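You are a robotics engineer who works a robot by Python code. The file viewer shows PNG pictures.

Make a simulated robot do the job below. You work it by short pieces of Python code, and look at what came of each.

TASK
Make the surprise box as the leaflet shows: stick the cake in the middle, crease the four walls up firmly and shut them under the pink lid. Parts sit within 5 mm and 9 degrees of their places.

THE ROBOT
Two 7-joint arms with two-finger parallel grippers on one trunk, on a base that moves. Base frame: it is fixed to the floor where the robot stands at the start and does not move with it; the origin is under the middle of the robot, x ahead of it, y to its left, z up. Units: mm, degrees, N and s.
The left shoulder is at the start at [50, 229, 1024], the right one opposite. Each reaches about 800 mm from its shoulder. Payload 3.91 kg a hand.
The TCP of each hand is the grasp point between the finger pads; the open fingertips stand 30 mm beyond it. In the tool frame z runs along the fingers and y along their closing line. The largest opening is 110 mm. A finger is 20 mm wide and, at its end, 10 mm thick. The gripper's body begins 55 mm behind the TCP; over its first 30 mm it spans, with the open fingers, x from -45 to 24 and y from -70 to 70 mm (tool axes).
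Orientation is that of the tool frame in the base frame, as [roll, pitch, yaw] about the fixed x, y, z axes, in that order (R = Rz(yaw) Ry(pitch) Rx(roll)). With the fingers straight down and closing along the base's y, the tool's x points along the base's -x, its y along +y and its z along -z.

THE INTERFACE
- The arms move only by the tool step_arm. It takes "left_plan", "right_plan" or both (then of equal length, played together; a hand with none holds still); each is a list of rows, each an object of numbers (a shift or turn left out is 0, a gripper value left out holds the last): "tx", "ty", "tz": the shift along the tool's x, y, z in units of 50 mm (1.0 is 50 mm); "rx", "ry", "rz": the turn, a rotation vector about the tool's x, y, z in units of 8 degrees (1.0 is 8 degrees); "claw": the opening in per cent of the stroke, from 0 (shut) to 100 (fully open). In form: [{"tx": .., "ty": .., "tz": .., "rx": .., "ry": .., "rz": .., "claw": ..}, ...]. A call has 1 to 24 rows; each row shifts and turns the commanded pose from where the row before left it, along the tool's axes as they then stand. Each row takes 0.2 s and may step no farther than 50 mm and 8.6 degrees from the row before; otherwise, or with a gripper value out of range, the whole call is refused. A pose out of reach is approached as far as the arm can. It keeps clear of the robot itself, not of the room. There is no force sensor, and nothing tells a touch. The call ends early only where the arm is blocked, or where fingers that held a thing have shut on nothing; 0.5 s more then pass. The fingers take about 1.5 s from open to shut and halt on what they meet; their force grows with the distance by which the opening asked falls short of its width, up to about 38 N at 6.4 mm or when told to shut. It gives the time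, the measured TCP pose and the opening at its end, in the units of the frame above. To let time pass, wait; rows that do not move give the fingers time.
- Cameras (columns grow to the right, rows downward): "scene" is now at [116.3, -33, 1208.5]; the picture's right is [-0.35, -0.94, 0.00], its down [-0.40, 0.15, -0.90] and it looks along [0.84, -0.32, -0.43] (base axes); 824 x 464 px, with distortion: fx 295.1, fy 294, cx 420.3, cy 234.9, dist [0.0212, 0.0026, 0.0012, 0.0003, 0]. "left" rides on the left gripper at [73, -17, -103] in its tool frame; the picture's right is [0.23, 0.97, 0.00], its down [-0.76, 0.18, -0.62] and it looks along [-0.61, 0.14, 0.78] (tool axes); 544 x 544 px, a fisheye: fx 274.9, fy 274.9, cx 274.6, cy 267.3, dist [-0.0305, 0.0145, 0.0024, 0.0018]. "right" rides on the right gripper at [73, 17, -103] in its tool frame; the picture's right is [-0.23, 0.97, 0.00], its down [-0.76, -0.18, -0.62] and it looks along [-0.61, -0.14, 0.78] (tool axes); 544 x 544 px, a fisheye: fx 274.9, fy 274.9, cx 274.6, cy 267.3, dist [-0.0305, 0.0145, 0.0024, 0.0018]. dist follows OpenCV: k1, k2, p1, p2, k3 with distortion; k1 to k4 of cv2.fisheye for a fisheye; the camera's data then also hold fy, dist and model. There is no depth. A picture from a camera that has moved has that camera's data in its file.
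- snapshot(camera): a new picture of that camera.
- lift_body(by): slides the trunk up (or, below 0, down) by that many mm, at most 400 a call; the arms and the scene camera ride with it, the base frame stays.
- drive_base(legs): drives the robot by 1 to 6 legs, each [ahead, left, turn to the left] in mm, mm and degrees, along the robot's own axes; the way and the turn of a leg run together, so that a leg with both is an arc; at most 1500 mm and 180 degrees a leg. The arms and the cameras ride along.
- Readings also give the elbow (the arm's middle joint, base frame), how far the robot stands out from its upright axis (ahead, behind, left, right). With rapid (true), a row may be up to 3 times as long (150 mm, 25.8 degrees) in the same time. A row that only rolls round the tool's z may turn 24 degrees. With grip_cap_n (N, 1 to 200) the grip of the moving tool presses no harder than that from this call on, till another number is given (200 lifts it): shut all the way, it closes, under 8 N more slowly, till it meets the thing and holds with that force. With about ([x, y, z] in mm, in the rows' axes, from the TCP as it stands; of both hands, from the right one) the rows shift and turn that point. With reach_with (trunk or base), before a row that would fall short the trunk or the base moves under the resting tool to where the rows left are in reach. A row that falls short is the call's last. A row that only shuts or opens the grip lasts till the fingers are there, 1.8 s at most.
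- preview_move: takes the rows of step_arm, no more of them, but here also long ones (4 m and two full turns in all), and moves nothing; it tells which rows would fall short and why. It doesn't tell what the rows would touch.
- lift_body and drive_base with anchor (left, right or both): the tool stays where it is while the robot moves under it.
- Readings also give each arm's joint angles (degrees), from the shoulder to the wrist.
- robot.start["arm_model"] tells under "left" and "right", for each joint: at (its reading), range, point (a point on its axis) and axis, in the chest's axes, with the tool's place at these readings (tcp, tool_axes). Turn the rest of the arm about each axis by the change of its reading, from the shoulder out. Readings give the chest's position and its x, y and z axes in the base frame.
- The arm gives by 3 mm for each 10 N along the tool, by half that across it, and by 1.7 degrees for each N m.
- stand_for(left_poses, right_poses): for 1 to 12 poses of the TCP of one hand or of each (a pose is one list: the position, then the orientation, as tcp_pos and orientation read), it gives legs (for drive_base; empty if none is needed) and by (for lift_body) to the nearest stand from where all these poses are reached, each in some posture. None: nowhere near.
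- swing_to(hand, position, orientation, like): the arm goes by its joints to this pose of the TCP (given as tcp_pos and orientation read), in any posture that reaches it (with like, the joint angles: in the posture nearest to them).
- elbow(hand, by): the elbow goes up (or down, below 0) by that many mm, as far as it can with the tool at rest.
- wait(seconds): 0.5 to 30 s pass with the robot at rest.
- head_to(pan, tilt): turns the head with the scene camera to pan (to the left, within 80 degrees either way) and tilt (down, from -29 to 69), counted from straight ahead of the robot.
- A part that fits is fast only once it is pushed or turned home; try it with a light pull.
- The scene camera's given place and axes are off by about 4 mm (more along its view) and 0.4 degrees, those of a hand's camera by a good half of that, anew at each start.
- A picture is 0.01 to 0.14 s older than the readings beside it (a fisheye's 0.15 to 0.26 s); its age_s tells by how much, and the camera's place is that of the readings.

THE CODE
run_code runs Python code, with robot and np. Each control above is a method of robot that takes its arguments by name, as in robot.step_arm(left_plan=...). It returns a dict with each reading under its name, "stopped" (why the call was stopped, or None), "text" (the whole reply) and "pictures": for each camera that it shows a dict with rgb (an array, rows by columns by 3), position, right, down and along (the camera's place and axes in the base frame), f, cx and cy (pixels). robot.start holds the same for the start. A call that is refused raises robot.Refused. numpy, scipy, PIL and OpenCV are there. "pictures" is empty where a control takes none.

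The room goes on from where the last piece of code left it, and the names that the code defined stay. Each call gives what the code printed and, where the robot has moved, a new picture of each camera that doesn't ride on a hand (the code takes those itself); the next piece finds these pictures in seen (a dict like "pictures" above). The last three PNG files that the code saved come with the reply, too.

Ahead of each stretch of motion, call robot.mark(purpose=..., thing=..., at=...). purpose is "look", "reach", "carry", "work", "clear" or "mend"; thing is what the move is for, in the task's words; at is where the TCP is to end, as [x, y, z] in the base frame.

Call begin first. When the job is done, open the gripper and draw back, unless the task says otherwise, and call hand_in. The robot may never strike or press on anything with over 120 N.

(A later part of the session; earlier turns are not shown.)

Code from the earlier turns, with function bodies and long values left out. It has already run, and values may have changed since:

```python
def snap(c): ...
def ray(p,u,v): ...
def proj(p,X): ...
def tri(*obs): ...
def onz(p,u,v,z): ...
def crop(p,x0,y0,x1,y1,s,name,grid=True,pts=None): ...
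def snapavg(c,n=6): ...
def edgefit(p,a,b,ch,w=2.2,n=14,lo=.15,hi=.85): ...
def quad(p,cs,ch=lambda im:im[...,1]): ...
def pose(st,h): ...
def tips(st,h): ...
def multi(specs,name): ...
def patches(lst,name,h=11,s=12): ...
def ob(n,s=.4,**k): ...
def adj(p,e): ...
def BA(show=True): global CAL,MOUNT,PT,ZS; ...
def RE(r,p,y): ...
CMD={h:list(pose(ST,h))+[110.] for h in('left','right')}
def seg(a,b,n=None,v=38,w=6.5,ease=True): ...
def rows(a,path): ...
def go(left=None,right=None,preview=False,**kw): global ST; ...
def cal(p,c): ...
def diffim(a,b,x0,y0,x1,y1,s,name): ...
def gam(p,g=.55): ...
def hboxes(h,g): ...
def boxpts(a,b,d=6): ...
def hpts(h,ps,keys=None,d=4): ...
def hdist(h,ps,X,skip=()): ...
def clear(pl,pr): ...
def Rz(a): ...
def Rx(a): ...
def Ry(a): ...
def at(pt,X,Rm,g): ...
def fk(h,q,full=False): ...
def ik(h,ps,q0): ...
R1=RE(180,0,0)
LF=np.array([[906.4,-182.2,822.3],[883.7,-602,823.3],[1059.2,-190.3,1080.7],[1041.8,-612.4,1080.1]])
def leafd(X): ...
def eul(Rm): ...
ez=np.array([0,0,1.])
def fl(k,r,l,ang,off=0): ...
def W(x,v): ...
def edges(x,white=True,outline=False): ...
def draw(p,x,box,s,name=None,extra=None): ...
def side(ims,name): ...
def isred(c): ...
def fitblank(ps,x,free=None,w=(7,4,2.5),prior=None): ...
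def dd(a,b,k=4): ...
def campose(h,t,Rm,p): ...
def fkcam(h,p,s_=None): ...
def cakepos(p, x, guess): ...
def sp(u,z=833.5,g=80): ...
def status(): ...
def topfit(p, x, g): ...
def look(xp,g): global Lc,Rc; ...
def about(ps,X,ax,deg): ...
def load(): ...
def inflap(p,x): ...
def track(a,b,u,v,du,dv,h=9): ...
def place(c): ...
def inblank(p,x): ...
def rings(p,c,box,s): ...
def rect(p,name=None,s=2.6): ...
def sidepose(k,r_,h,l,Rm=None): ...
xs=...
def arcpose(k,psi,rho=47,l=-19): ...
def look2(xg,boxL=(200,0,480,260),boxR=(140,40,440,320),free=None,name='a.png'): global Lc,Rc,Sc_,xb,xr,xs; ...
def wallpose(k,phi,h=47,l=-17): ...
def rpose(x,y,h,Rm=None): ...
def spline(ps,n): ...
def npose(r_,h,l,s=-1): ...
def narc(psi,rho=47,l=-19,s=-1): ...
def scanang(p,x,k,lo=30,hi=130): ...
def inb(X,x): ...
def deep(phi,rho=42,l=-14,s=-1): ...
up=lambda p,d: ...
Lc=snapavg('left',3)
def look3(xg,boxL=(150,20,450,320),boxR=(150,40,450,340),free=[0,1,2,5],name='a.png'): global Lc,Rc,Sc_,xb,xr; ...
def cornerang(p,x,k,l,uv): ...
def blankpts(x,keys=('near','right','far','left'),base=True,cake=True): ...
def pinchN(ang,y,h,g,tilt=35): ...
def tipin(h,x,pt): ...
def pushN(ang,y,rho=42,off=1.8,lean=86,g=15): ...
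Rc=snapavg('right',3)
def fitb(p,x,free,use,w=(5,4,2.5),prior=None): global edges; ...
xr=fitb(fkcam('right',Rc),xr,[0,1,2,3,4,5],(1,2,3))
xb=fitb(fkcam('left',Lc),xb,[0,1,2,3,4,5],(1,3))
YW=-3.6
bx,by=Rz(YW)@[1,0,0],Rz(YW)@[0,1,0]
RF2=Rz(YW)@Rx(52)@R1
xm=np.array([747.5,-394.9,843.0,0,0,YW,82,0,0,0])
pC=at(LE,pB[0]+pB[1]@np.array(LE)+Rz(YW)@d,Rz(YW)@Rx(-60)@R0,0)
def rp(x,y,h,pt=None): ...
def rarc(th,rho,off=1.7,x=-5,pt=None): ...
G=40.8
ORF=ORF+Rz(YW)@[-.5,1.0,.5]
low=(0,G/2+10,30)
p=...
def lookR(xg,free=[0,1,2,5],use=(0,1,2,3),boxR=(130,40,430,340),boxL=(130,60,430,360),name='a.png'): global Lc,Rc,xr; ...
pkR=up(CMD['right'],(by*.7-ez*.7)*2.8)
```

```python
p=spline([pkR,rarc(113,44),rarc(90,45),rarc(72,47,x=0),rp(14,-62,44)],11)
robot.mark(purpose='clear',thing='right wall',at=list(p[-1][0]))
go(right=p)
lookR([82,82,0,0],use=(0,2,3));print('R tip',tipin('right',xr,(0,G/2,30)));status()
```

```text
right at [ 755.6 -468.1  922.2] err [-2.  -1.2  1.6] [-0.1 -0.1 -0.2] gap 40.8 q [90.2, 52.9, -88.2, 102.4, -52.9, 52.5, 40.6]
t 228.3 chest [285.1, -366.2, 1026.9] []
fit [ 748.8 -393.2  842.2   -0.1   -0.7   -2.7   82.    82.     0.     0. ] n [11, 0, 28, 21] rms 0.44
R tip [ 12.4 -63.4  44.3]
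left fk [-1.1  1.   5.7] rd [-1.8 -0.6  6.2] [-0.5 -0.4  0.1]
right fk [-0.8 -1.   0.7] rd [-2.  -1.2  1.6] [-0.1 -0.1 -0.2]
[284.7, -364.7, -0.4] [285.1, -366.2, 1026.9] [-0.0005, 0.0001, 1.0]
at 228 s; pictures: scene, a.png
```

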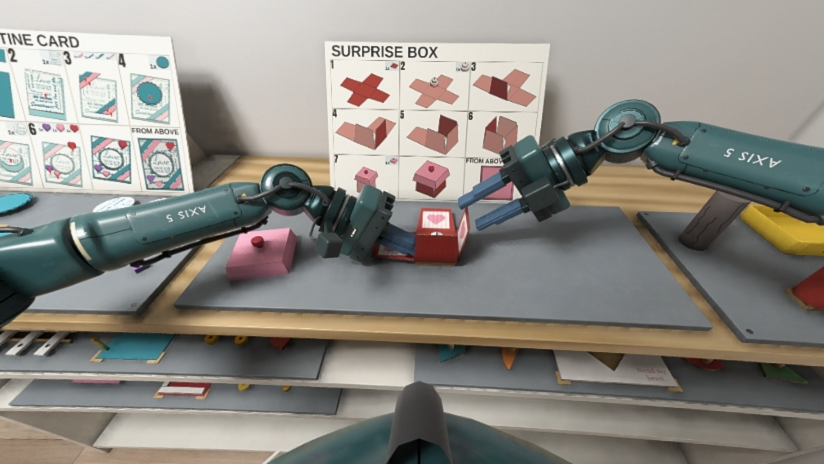

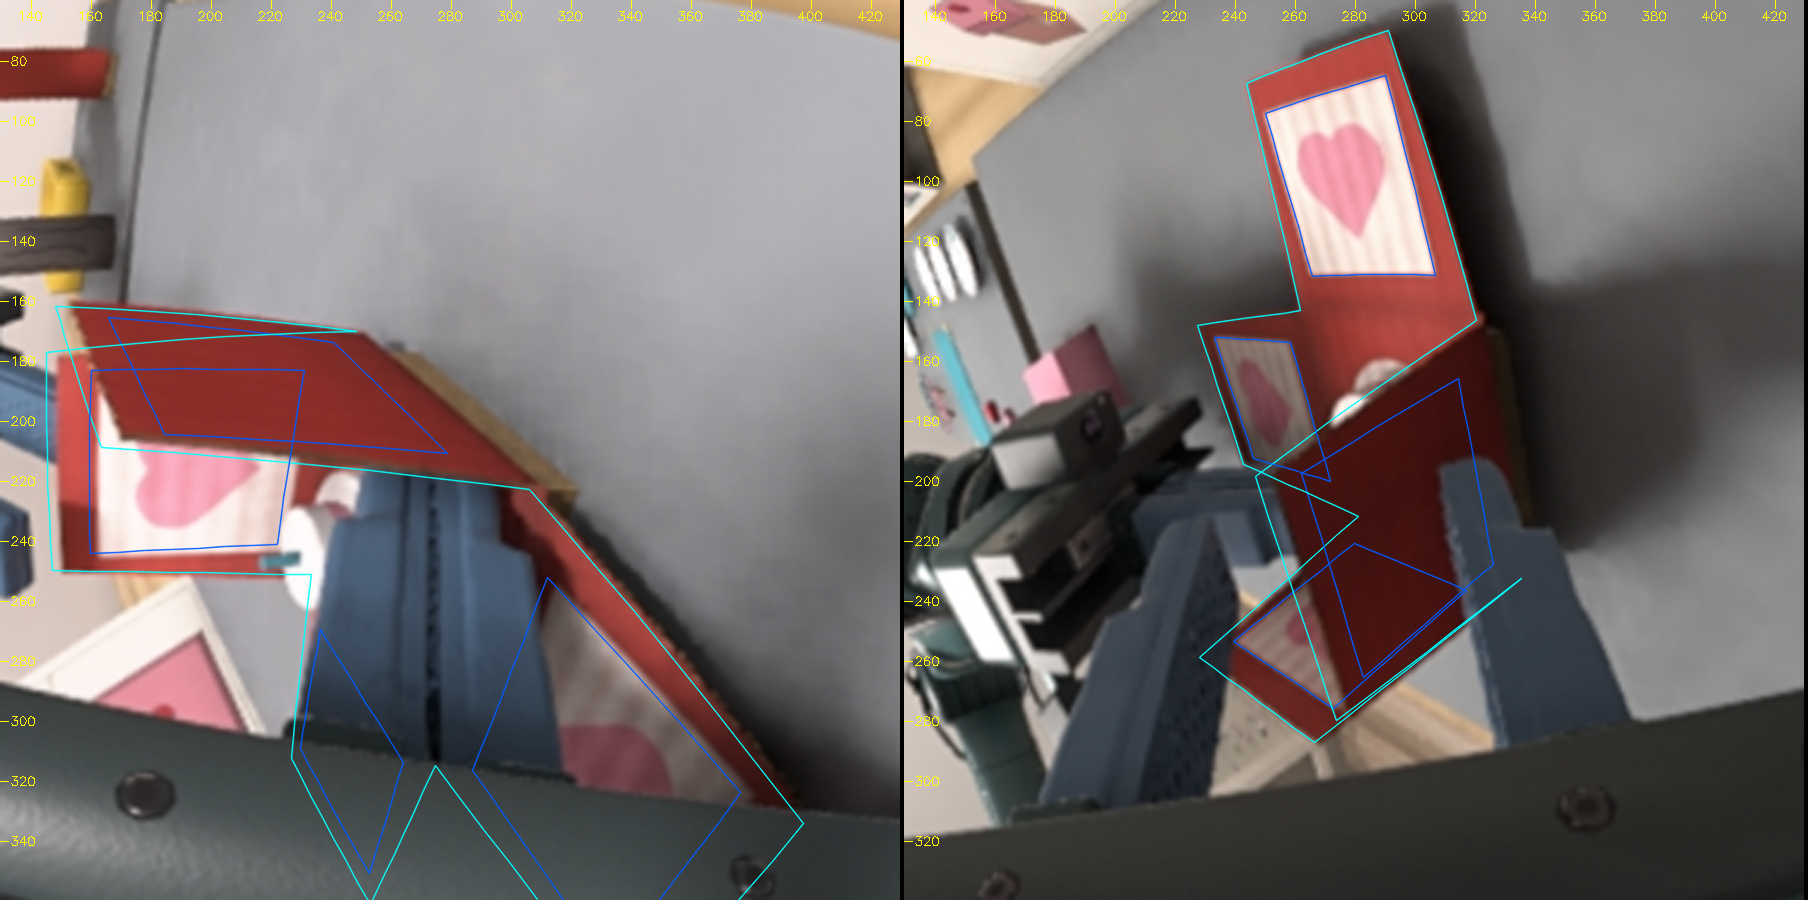

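```python
pr_=fkcam('right',Rc);xr=fitb(pr_,xr,[0,1,2,3,4,5,6],(0,2,3))
xb[5]=-2.7;xb=fitb(fkcam('left',Lc),xb,[0,1,2,7],(1,3),w=(6,4,2.5))
Sc_=snapavg('scene',4);ps_=cal(Sc_,'scene');xs[5]=-2.7;xs[6:]=[82,80,0,0]
side([draw(ps_,xs,(395,190,485,275),9),draw(pr_,np.r_[xr[:7],80,0,0],(220,130,373,283),5)],'a.png')
YW=-2.7;bx,by=Rz(YW)@[1,0,0],Rz(YW)@[0,1,0]
xm=np.array([748.2,-394,842.8,0,0,YW,82,80,0,0]);print(LF)
def fp(r_,y,h,yaw=0,tilt=52,pt=None):
    Rm=Rz(YW+yaw)@Rx(tilt)@R1
    return at((-10,G/2,30) if pt is None else pt,W(xm,[35+r_,y,h])-ORF,Rm,40)
print(ORF)
for r_,yw in((47,0),(40,0),(40,-10),(35,0),(35,-10),(47,-15)):
    q=fp(r_,-38,-4.5,yw);print(r_,yw,leafd(hpts('right',q)),hdist('right',q,blankpts(xm,keys=('right',),base=False)))
```

```text
fit [ 748.8 -392.5  841.6    0.2   -1.    -3.    80.9   82.     0.     0. ] n [11, 0, 28, 20] rms 0.34
fit [ 749.1 -398.4  842.9   -0.1    0.    -2.7   82.    79.5    0.     0. ] n [0, 14, 0, 6] rms 0.07
[[ 906.4 -182.2  822.3]
 [ 883.7 -602.   823.3]
 [1059.2 -190.3 1080.7]
 [1041.8 -612.4 1080.1]]
[-0.7184425  -1.78684991  0.9       ]
47 0 -0.2 (36.0, 'body')
40 0 5.8 (32.9, 'body')
40 -10 22.7 (26.1, 'body')
35 0 10.0 (31.5, 'body')
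35 -10 27.0 (25.5, 'body')
47 -15 26.0 (24.4, 'body')
at 228 s; pictures: a.png
```

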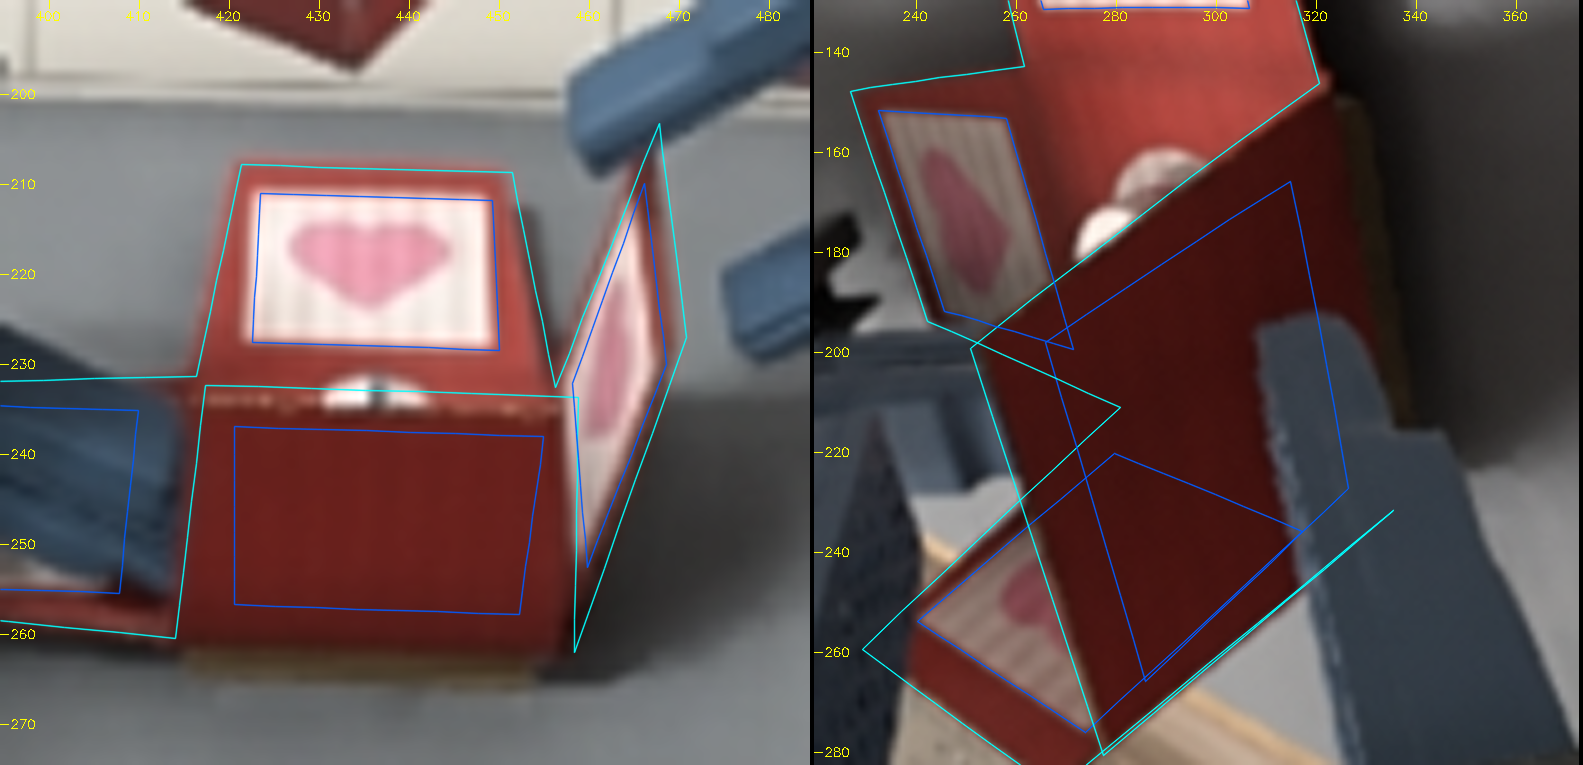

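```python
ORF=np.array([-1.2,-2.2,0.6])
e=fp(42,-39,-2,-8)
pth=spline([CMD['right'],fp(22,-62,30,-5),fp(41,-47,9,-8),e],10)
BP=blankpts(xm);print([hdist('right',up(p,ORF),BP)[0] for p in pth],[leafd(hpts('right',p)) for p in pth])
robot.mark(purpose='reach',thing='far wall',at=list(e[0]))
if min(hdist('right',up(p,ORF),BP)[0] for p in pth)>5:
    go(right=pth)
    lookR([81.5,81,0,0],free=[0,1,2,3,4,5],use=(0,2,3),boxR=(130,120,430,420));print('R tip',tipin('right',xr,(-10,G/2,30)));status()
```

```text
[11.0, 9.9, 10.8, 19.7, 29.2, 35.5, 26.0, 17.5, 11.4, 7.5] [86.8, 77.2, 66.8, 56.4, 47.0, 37.7, 29.3, 24.5, 20.9, 18.4]
right at [ 831.  -447.1  875.4] err [-1.2  0.   0.7] [ 0.  -0.  -0.2] gap 40.8 q [85.6, 42.1, -89.6, 86.8, -55.8, 47.5, 39.8]
t 230.7 chest [285.1, -366.2, 1026.9] []
fit [ 748.4 -391.9  842.     0.2   -0.9   -3.4   81.5   81.     0.     0. ] n [0, 0, 28, 13] rms 0.12
R tip [ 77.9 -37.6  -1.8]
left fk [-1.1  1.   5.7] rd [-2.2 -0.2  5.9] [-0.5 -0.4  0.1]
right fk [-0.5  0.5  1.1] rd [-1.2  0.   0.7] [ 0.  -0.  -0.2]
[284.7, -364.7, -0.4] [285.1, -366.2, 1026.9] [-0.0005, 0.0001, 1.0]
at 231 s; pictures: scene, a.png
```

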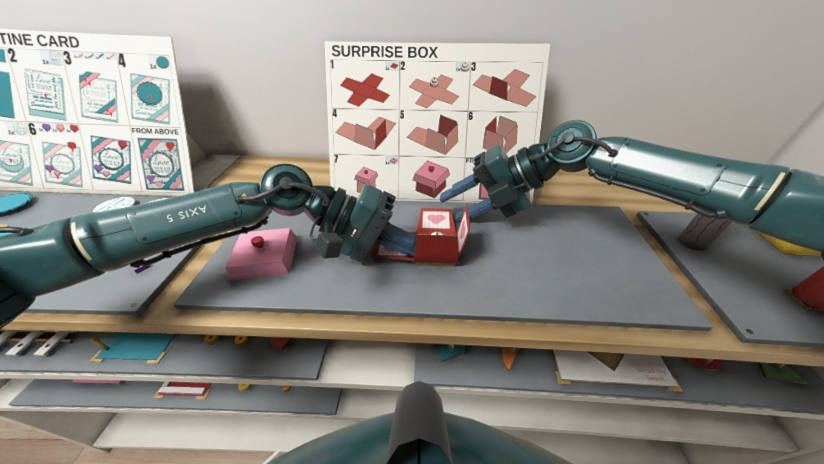

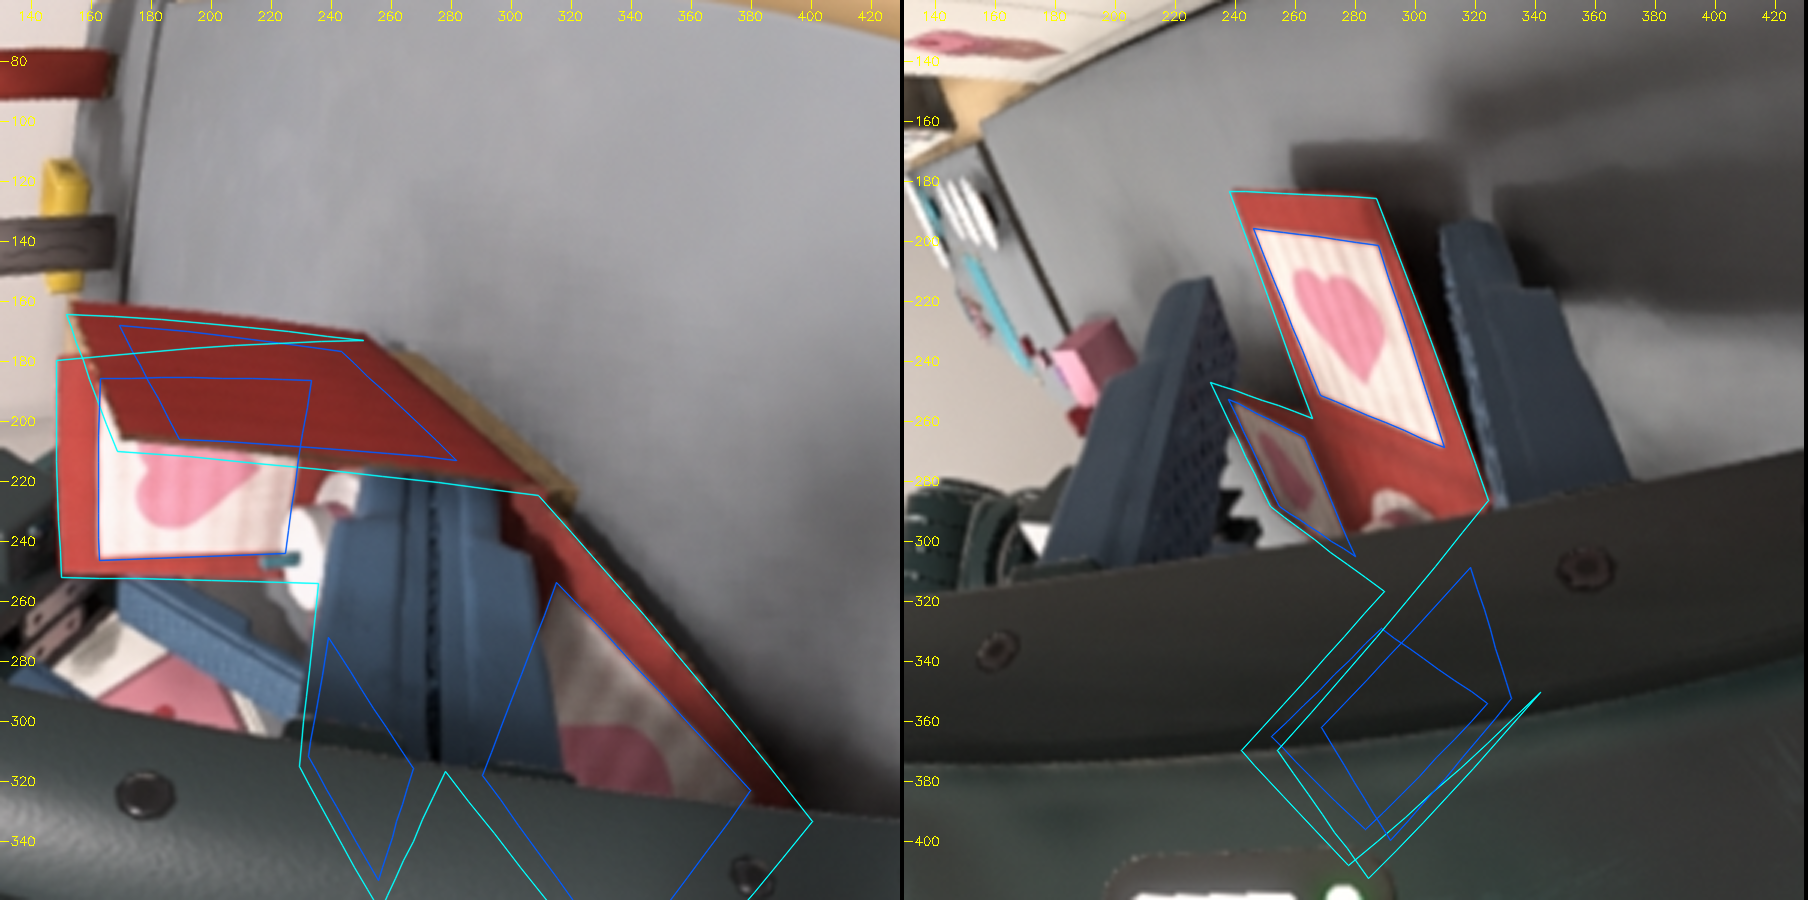

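```python
ORF=ORF+np.array([.8,1.0,.2])
def farc(th,rho,y,yaw=-8,dh=-3.9,tilt=52,pt=None):
    a=np.radians(th);return fp(rho*np.cos(a)+1.7*np.sin(a),y,rho*np.sin(a)-1.7*np.cos(a)+dh,yaw,tilt,pt)
p=[fp(42,-37,-4,-8),fp(42,-34,-4.8,-8),fp(42,-30.5,-4.8,-8),fp(42,-28,-4.4,-8),farc(5,42,-26.6),farc(12,42,-26),farc(21,42,-25.6),farc(30,42,-25)]
robot.mark(purpose='work',thing='far wall',at=list(farc(136,52,8)[0]))
go(right=p)
lookR([81.5,81,30,0],free=[0,1,2,5,8],use=(2,3),boxR=(130,120,430,420));print('R tip',tipin('right',xr,(-10,G/2,30)));status()
lowF=(-10,G/2+10,30)
p2=spline([p[-1],farc(48,44,-22,-7),farc(68,52,-12,-5,-2,49),farc(90,52,-4,-3,0,45,lowF),farc(112,52,1,-2,0,42,lowF),farc(132,52,3,-2,0,40,lowF)],16)
BP=blankpts(xm,keys=('right','near'),base=False);actC=up(pC,[-1.5,4,6])
print([hdist('right',up(q,ORF),BP) for q in p2],[clear(actC,up(q,ORF)) for q in p2[-4:]])
```

```text
right at [ 825.8 -435.6  891.7] err [-1.5 -1.7 -0.5] [-0.2  0.  -0.2] gap 40.8 q [87.7, 41.6, -89.9, 88.9, -57.0, 47.0, 43.6]
t 232.7 chest [285.2, -366.2, 1026.9] []
fit [ 746.8 -391.9  842.9    0.2   -0.9   -2.7   81.5   81.    26.2    0. ] n [0, 0, 23, 20] rms 0.29
R tip [ 72.5 -26.5  13. ]
left fk [-1.3  0.7  5.9] rd [-2.3 -0.2  5.9] [-0.5 -0.4  0.1]
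right fk [-1.8 -0.6 -0.6] rd [-1.5 -1.7 -0.5] [-0.2  0.  -0.2]
[284.7, -364.7, -0.4] [285.2, -366.2, 1026.9] [-0.0005, 0.0, 1.0]
[(32.6, 'body'), (32.9, 'tip+'), (30.8, 'tip+'), (28.7, 'tip+'), (26.2, 'fin+'), (23.5, 'fin+'), (20.0, 'fin+'), (16.4, 'fin+'), (16.0, 'fin+'), (16.5, 'fin+'), (17.7, 'fin+'), (18.4, 'fin+'), (18.6, 'fin+'), (16.7, 'tip+'), (12.5, 'tip+'), (9.3, 'tip+')] [(20.2, 'body', 'L'), (20.7, 'body', 'L'), (21.7, 'body', 'L'), (22.8, 'body', 'L')]
at 233 s; pictures: scene, a.png
```

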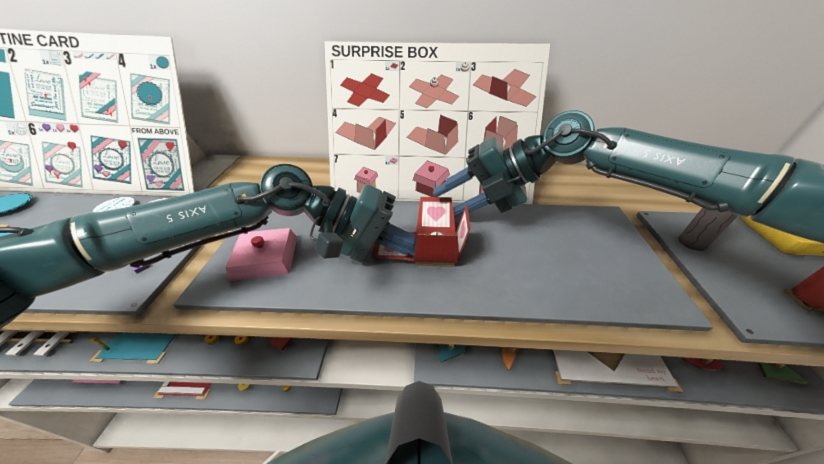

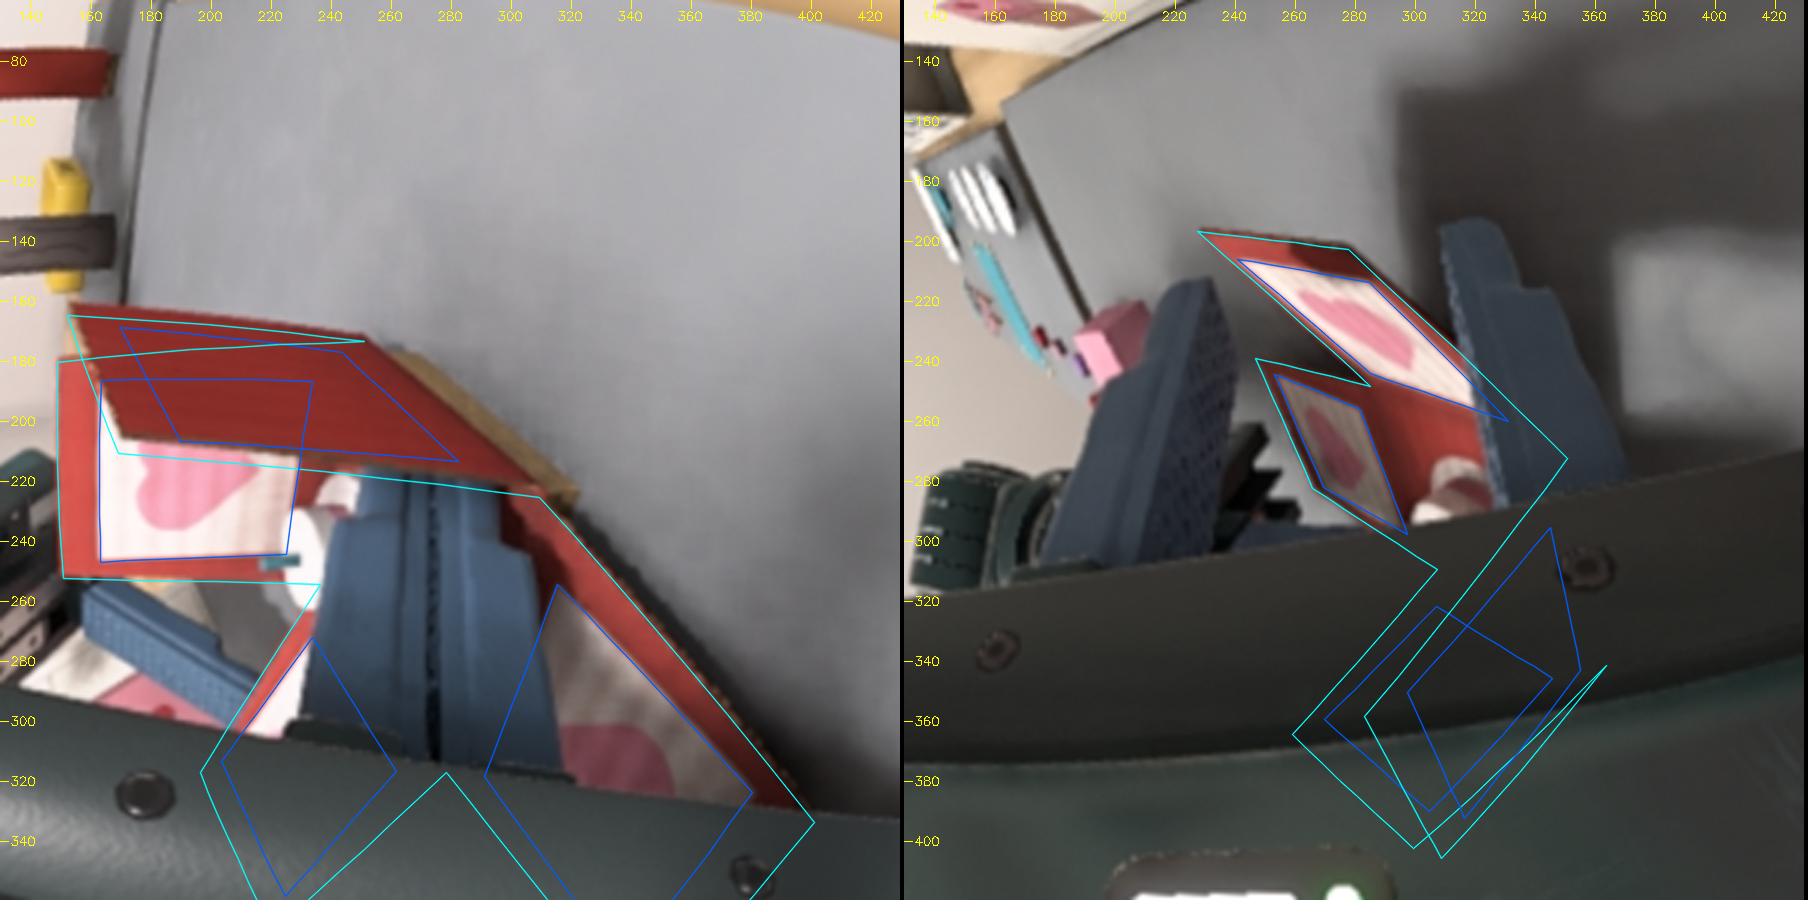

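```python
ORF=np.array([-0.6,-1.8,1.0])
p2=spline([CMD['right'],farc(48,47,-22,-7,-2.5),farc(68,53,-12,-5,-1,49),farc(90,52,-4,-3,0,45,lowF),farc(112,51,1,-2,0,42,lowF),farc(134,48,4,-2,0,39,lowF)],16)
print([hdist('right',up(q,ORF),blankpts(xm,keys=('right','near'),base=False,cake=False))[0] for q in p2])
go(right=p2)
lookR([81.5,81,134,0],free=[0,1,2,5],use=(0,3),boxR=(130,60,430,360),boxL=(100,100,400,400));print('R tip',tipin('right',xr,lowF),inb(p2[-1][0]+ORF+p2[-1][1]@lowF,xm).round(1));status()
```

```text
[33.6, 34.9, 33.5, 31.6, 28.3, 24.6, 20.6, 16.7, 16.0, 16.5, 17.5, 17.9, 18.0, 17.2, 16.1, 14.9]
right at [ 762.9 -385.8  921.6] err [ 0.7 -1.4  1.6] [ 0.1 -0.1  0. ] gap 40.8 q [101.2, 35.4, -97.0, 98.2, -62.9, 52.9, 60.3]
t 236.2 chest [284.6, -366.8, 1025.6] []
fit [ 749.2 -391.3  841.7    0.2   -0.9    1.4   81.5   81.   134.     0. ] n [3, 0, 0, 13] rms 0.21
R tip [ 2.9  1.9 37.1] [ 2.9  4.  35.7]
left fk [-1.5  0.1  6.7] rd [-2.   0.2  6. ] [-0.5 -0.4  0.1]
right fk [-0.5 -1.3  1.3] rd [ 0.7 -1.4  1.6] [ 0.1 -0.1  0. ]
[284.7, -364.7, -0.4] [284.6, -366.8, 1025.6] [-0.0005, 0.0001, 1.0]
at 236 s; pictures: scene, a.png
```

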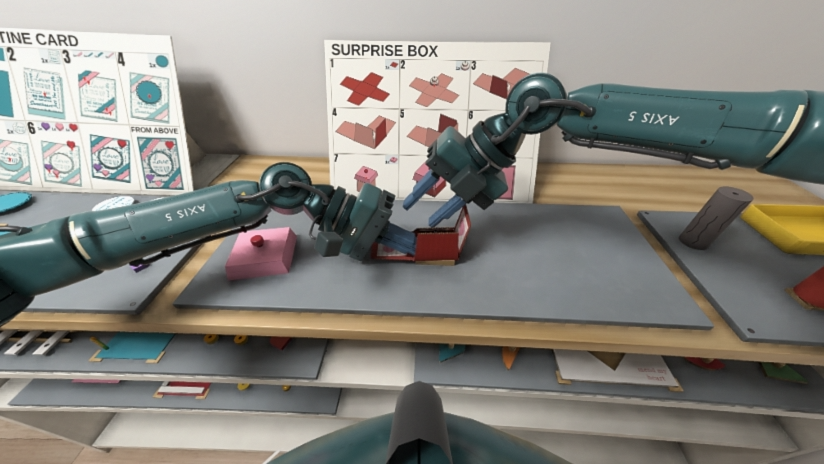

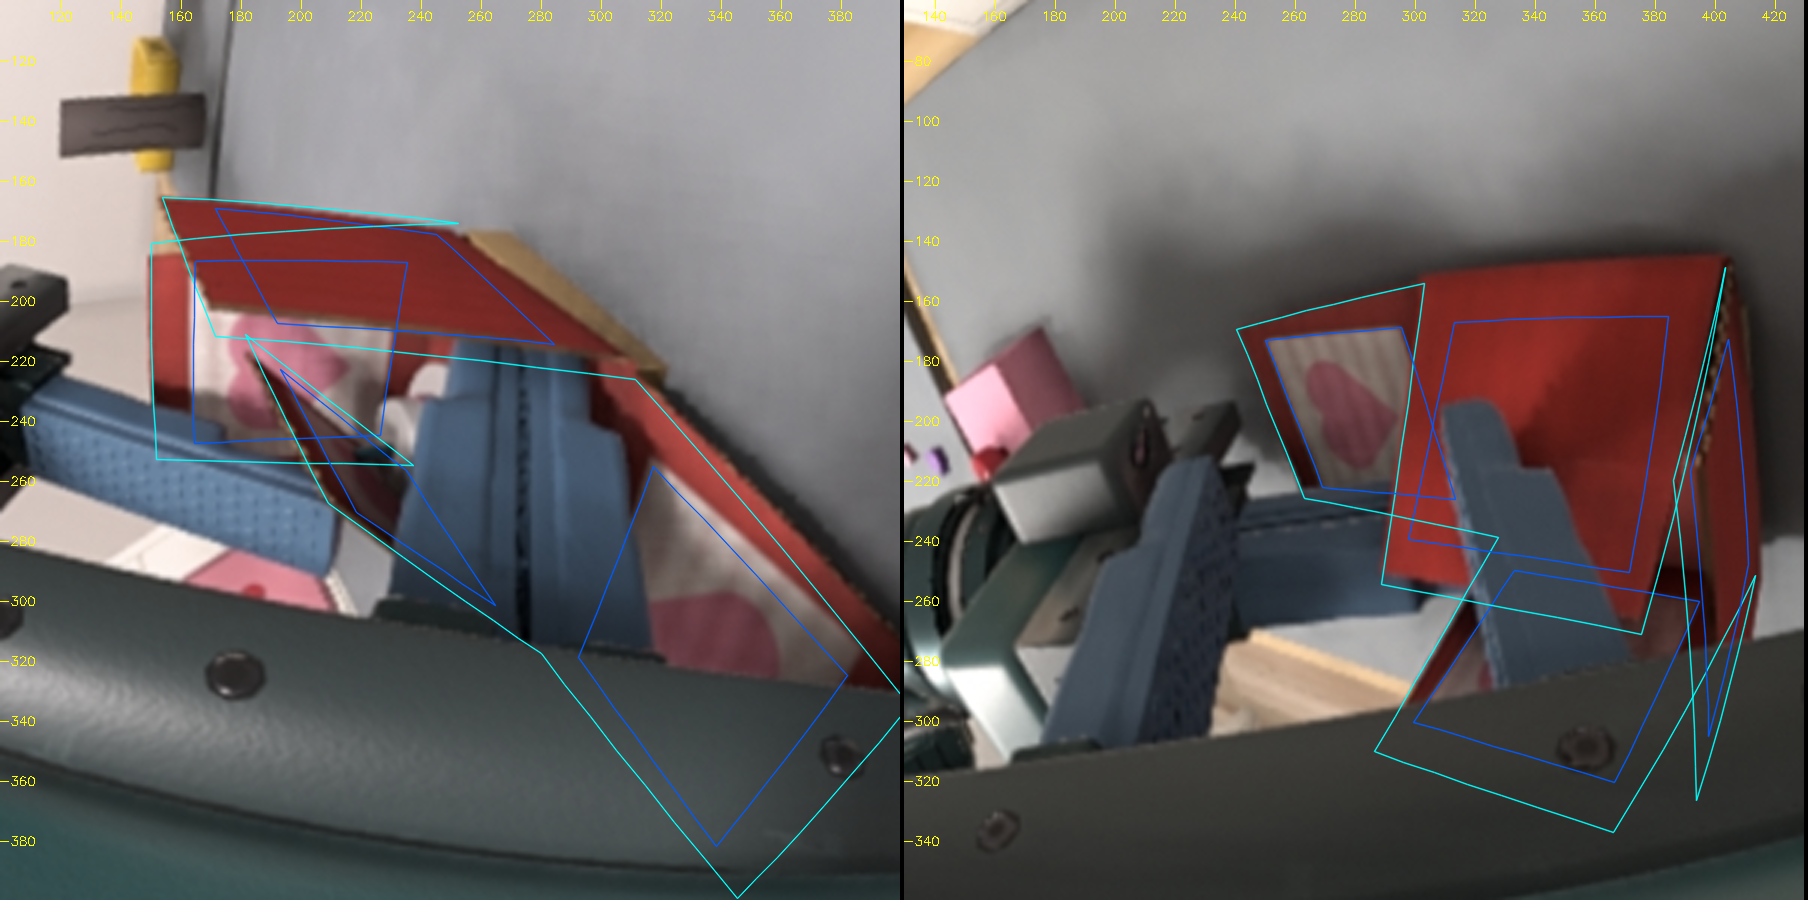

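```python
pkF=up(CMD['right'],np.array([-.7,0,-.7])*3.4)
go(right=seg(CMD['right'],pkF,2))
xb[5]=1.8
lookR([81.5,81,136,0],free=[0,1,2,5],use=(0,3),boxR=(130,60,430,360),boxL=(100,100,400,400))
xb=fitb(fkcam('left',Lc),xb,[0,1,2,5],(1,3),w=(8,6,4,2.5),prior=[.15]*10)
print('R tip',tipin('right',xr,lowF));status()
draw(fkcam('left',Lc),xb,(140,170,290,310),6,'b.png');
```

```text
right at [ 759.7 -385.5  919.4] err [-0.1 -1.1  1.8] [ 0.2 -0.2 -0.2] gap 40.2 q [101.2, 35.7, -97.1, 98.7, -63.2, 52.6, 60.5]
t 236.9 chest [284.7, -366.8, 1025.6] []
fit [ 749.8 -392.5  842.2    0.2   -0.9    1.6   81.5   81.   136.     0. ] n [3, 0, 0, 14] rms 0.11
fit [ 750.2 -396.5  844.    -0.1    0.     1.6   81.5   81.   136.     0. ] n [0, 8, 0, 9] rms 0.24
R tip [ 1.4  2.4 35.7]
left fk [-1.4  0.1  6.6] rd [-2.   0.1  6. ] [-0.3 -0.3  0.1]
right fk [ 0.9 -2.1  2.9] rd [-0.1 -1.1  1.8] [ 0.2 -0.2 -0.2]
[284.7, -364.7, -0.4] [284.7, -366.8, 1025.6] [-0.0004, 0.0002, 1.0]
at 237 s; pictures: scene, a.png, b.png
```

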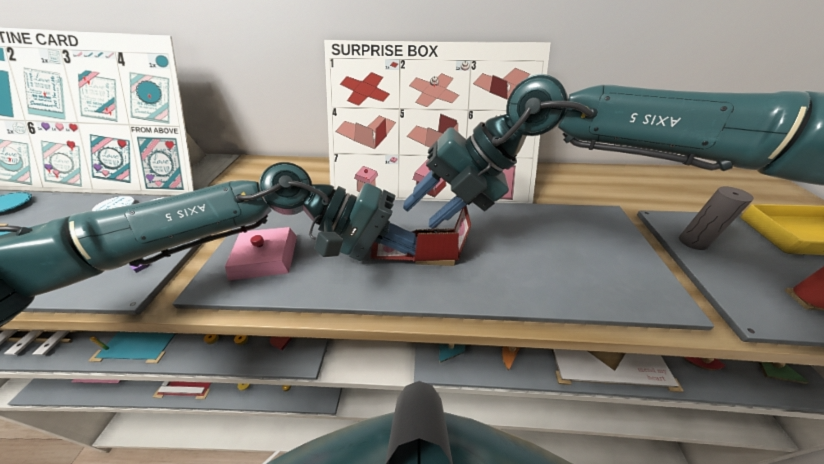

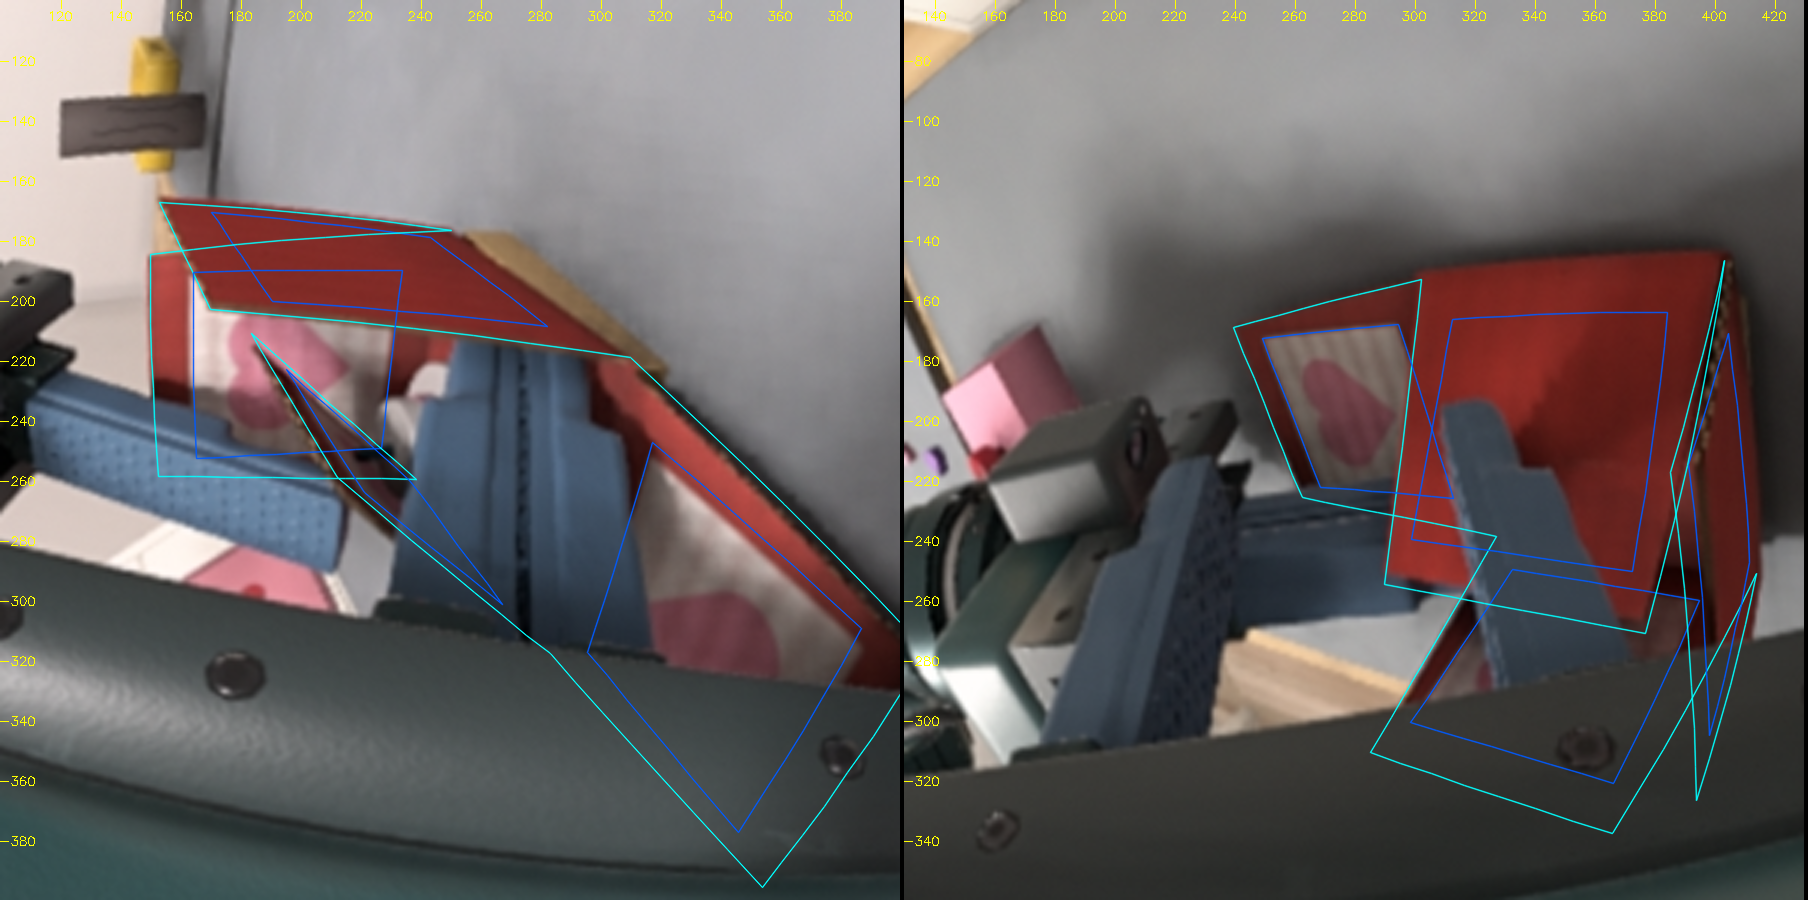

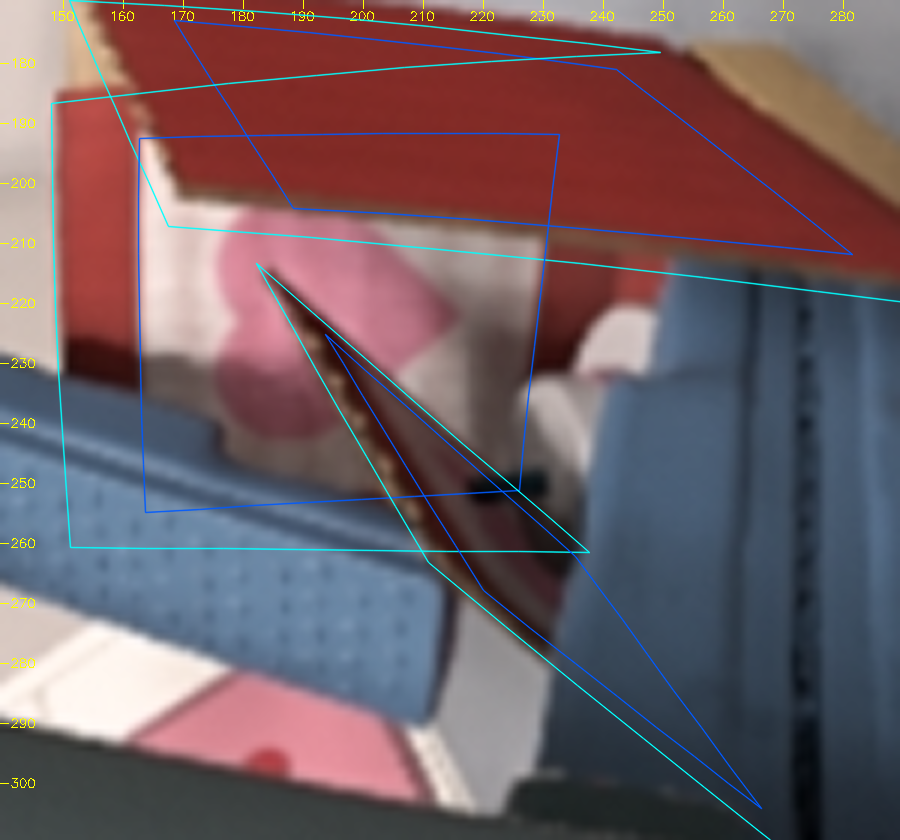

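```python
ST=robot.wait(seconds=14)
lookR([81.5,81,137,0],free=[0,1,2,5],use=(0,3),boxR=(130,60,430,360),boxL=(100,100,400,400))
t_=tipin('right',xr,lowF);print(t_)
YW=round(xr[5],1);bx,by=Rz(YW)@[1,0,0],Rz(YW)@[0,1,0]
xm=np.array([749.3,-392.3,842.5,0,0,YW,81.5,81,81.5,0])
def fa(th,rho,y,Rm,off=1.7):
    a=np.radians(th);return at(lowF,W(xm,[35+rho*np.cos(a)+off*np.sin(a),y,rho*np.sin(a)-off*np.cos(a)])-ORF,Rm,40)
Rf=pkF[1]
def holdR(x,y,h,g=30,tilt=20): return at((0,-g/2-10,30),W(xm,[x,y,h])-ORF,Rz(YW)@Rx(tilt)@R1,g)
p1=spline([pkF,fa(112,48,2,Rf),fa(92,48,2,Rf),fa(74,50,2,Rf),fa(74,66,0,Rz(YW-3)@Rx(35)@R1,2)],12)
p2=spline([p1[-1],fa(82,80,-14,Rz(YW-1)@Rx(30)@R1,2),holdR(22,-12,100,36,24),holdR(2,-30,92,32,21),holdR(0,-19,30)],14)
BP=blankpts(xm);print([hdist('right',up(q,ORF),BP) for q in p1[5:]+p2],[clear(actC,up(q,ORF))[0] for q in (p1+p2)[::2]])
for q in p2: print(inb(q[0]+ORF+q[1]@[0,q[2]/2+5,30],xm).round(),inb(q[0]+ORF+q[1]@[0,-q[2]/2-5,30],xm).round())
h_=holdR(0,-13,14);print(hdist('right',up(h_,ORF),blankpts(np.r_[xm[:9],137],base=False,cake=False)),hpts('right',h_)[:,2].min())
```

```text
fit [ 748.6 -391.9  842.4    0.2   -0.9    1.6   81.5   81.   137.     0. ] n [3, 0, 0, 14] rms 0.12
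[ 1.3  1.8 35.5]
[(-5.0, 'tip+'), (-4.4, 'tip+'), (0.8, 'fin+'), (4.0, 'fin+'), (6.9, 'tip+'), (8.4, 'tip+'), (9.0, 'tip+'), (7.8, 'tip+'), (10.0, 'tip+'), (11.2, 'tip+'), (11.2, 'tip+'), (12.9, 'tip+'), (12.1, 'tip+'), (16.0, 'tip+'), (22.0, 'tip+'), (21.1, 'tip-'), (14.1, 'tip-'), (7.6, 'tip-'), (4.8, 'tip-'), (3.3, 'fin-'), (2.9, 'fin-')] [23.3, 19.3, 18.0, 27.0, 34.9, 34.7, 32.5, 32.4, 47.3, 72.8, 83.0, 66.5, 42.3]
[64.  0. 73.] [ 65.  42. 100.]
[61. -5. 80.] [ 62.  38. 106.]
[ 57. -12.  82.] [ 57.  31. 106.]
[ 50. -22.  82.] [ 50.  21. 105.]
[ 41. -35.  81.] [ 41.   7. 103.]
[ 30. -49.  80.] [ 30.  -7. 100.]
[ 20. -60.  79.] [ 20. -19.  97.]
[  8. -70.  78.] [  8. -30.  94.]
[  2. -74.  75.] [  2. -35.  90.]
[  1. -74.  67.] [  1. -35.  82.]
[  0. -72.  56.] [  0. -34.  70.]
[ -0. -70.  42.] [ -0. -32.  56.]
[ -0. -66.  28.] [ -0. -28.  41.]
[  0. -61.  15.] [  0. -24.  28.]
(3.1, 'fin-') 838.3989928337165
at 251 s; pictures: scene, a.png
```

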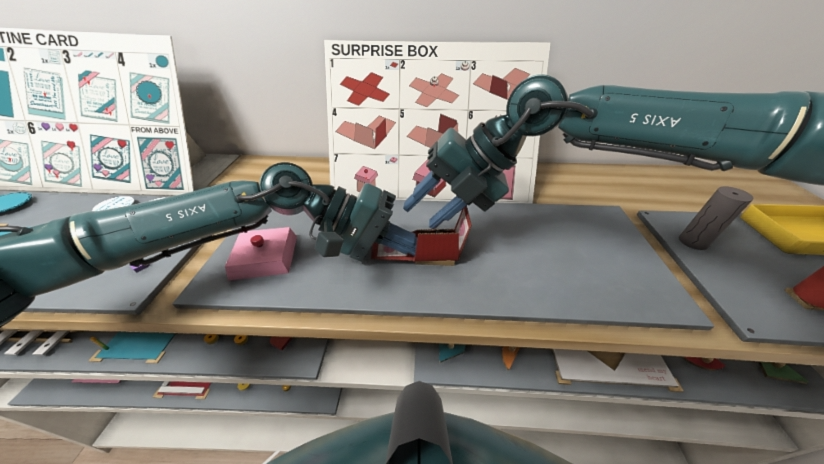

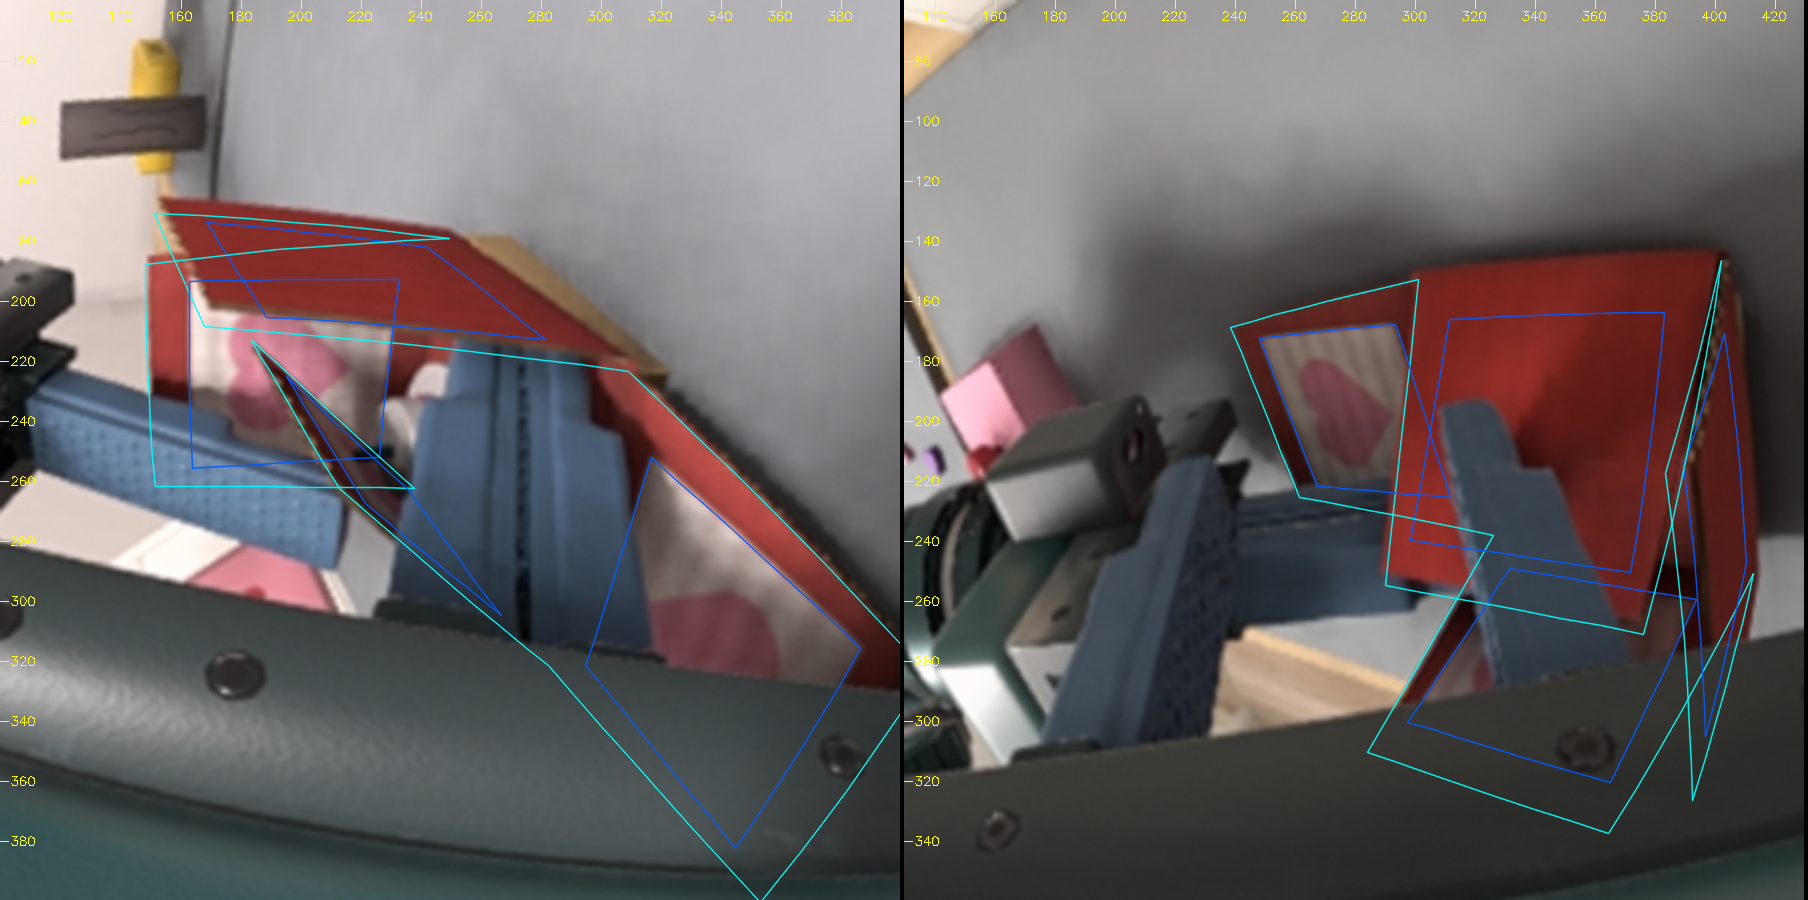

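```python
p2=spline([p1[-1],fa(82,81,-14,Rz(YW-1)@Rx(30)@R1,2),holdR(22,-12,102,36,24),holdR(2,-26,92,30,21),holdR(0,-16,28)],12)
print([hdist('right',up(q,ORF),BP)[0] for q in p2])
robot.mark(purpose='reach',thing='cake (hold the box down)',at=list(h_[0]))
go(right=p1+p2)
lookR([81.5,81,81.5,0],free=[0,1,2,5],use=(0,3),boxR=(130,60,430,360),boxL=(100,100,400,400))
g_=ST['right_finger_gap'];print('R tip',tipin('right',xr,(0,-g_/2-10,30)));status()
```

```text
[8.1, 11.8, 12.3, 14.0, 13.2, 17.4, 19.9, 17.8, 12.5, 8.8, 6.2, 5.1]
right at [ 751.8 -442.1  890.1] err [ 0.5 -1.9  1. ] [ 0.2  0.1 -0.1] gap 30.3 q [105.6, 35.1, -102.6, 97.7, -66.7, 67.9, 56.3]
t 256.2 chest [283.9, -367.3, 1023.4] []
fit [ 742.4 -390.9  838.8    0.2   -0.9    0.8   81.5   81.    81.5    0. ] n [0, 0, 0, 15] rms 0.24
R tip [  8.4 -18.9  31.7]
left fk [-3.  -0.7  5.3] rd [-2.5 -0.6  5.9] [-0.5 -0.4 -0. ]
right fk [ 0.1 -3.5  0.9] rd [ 0.5 -1.9  1. ] [ 0.2  0.1 -0.1]
[284.7, -364.7, -0.4] [283.9, -367.3, 1023.4] [-0.0006, 0.0, 1.0]
at 256 s; pictures: scene, a.png
```

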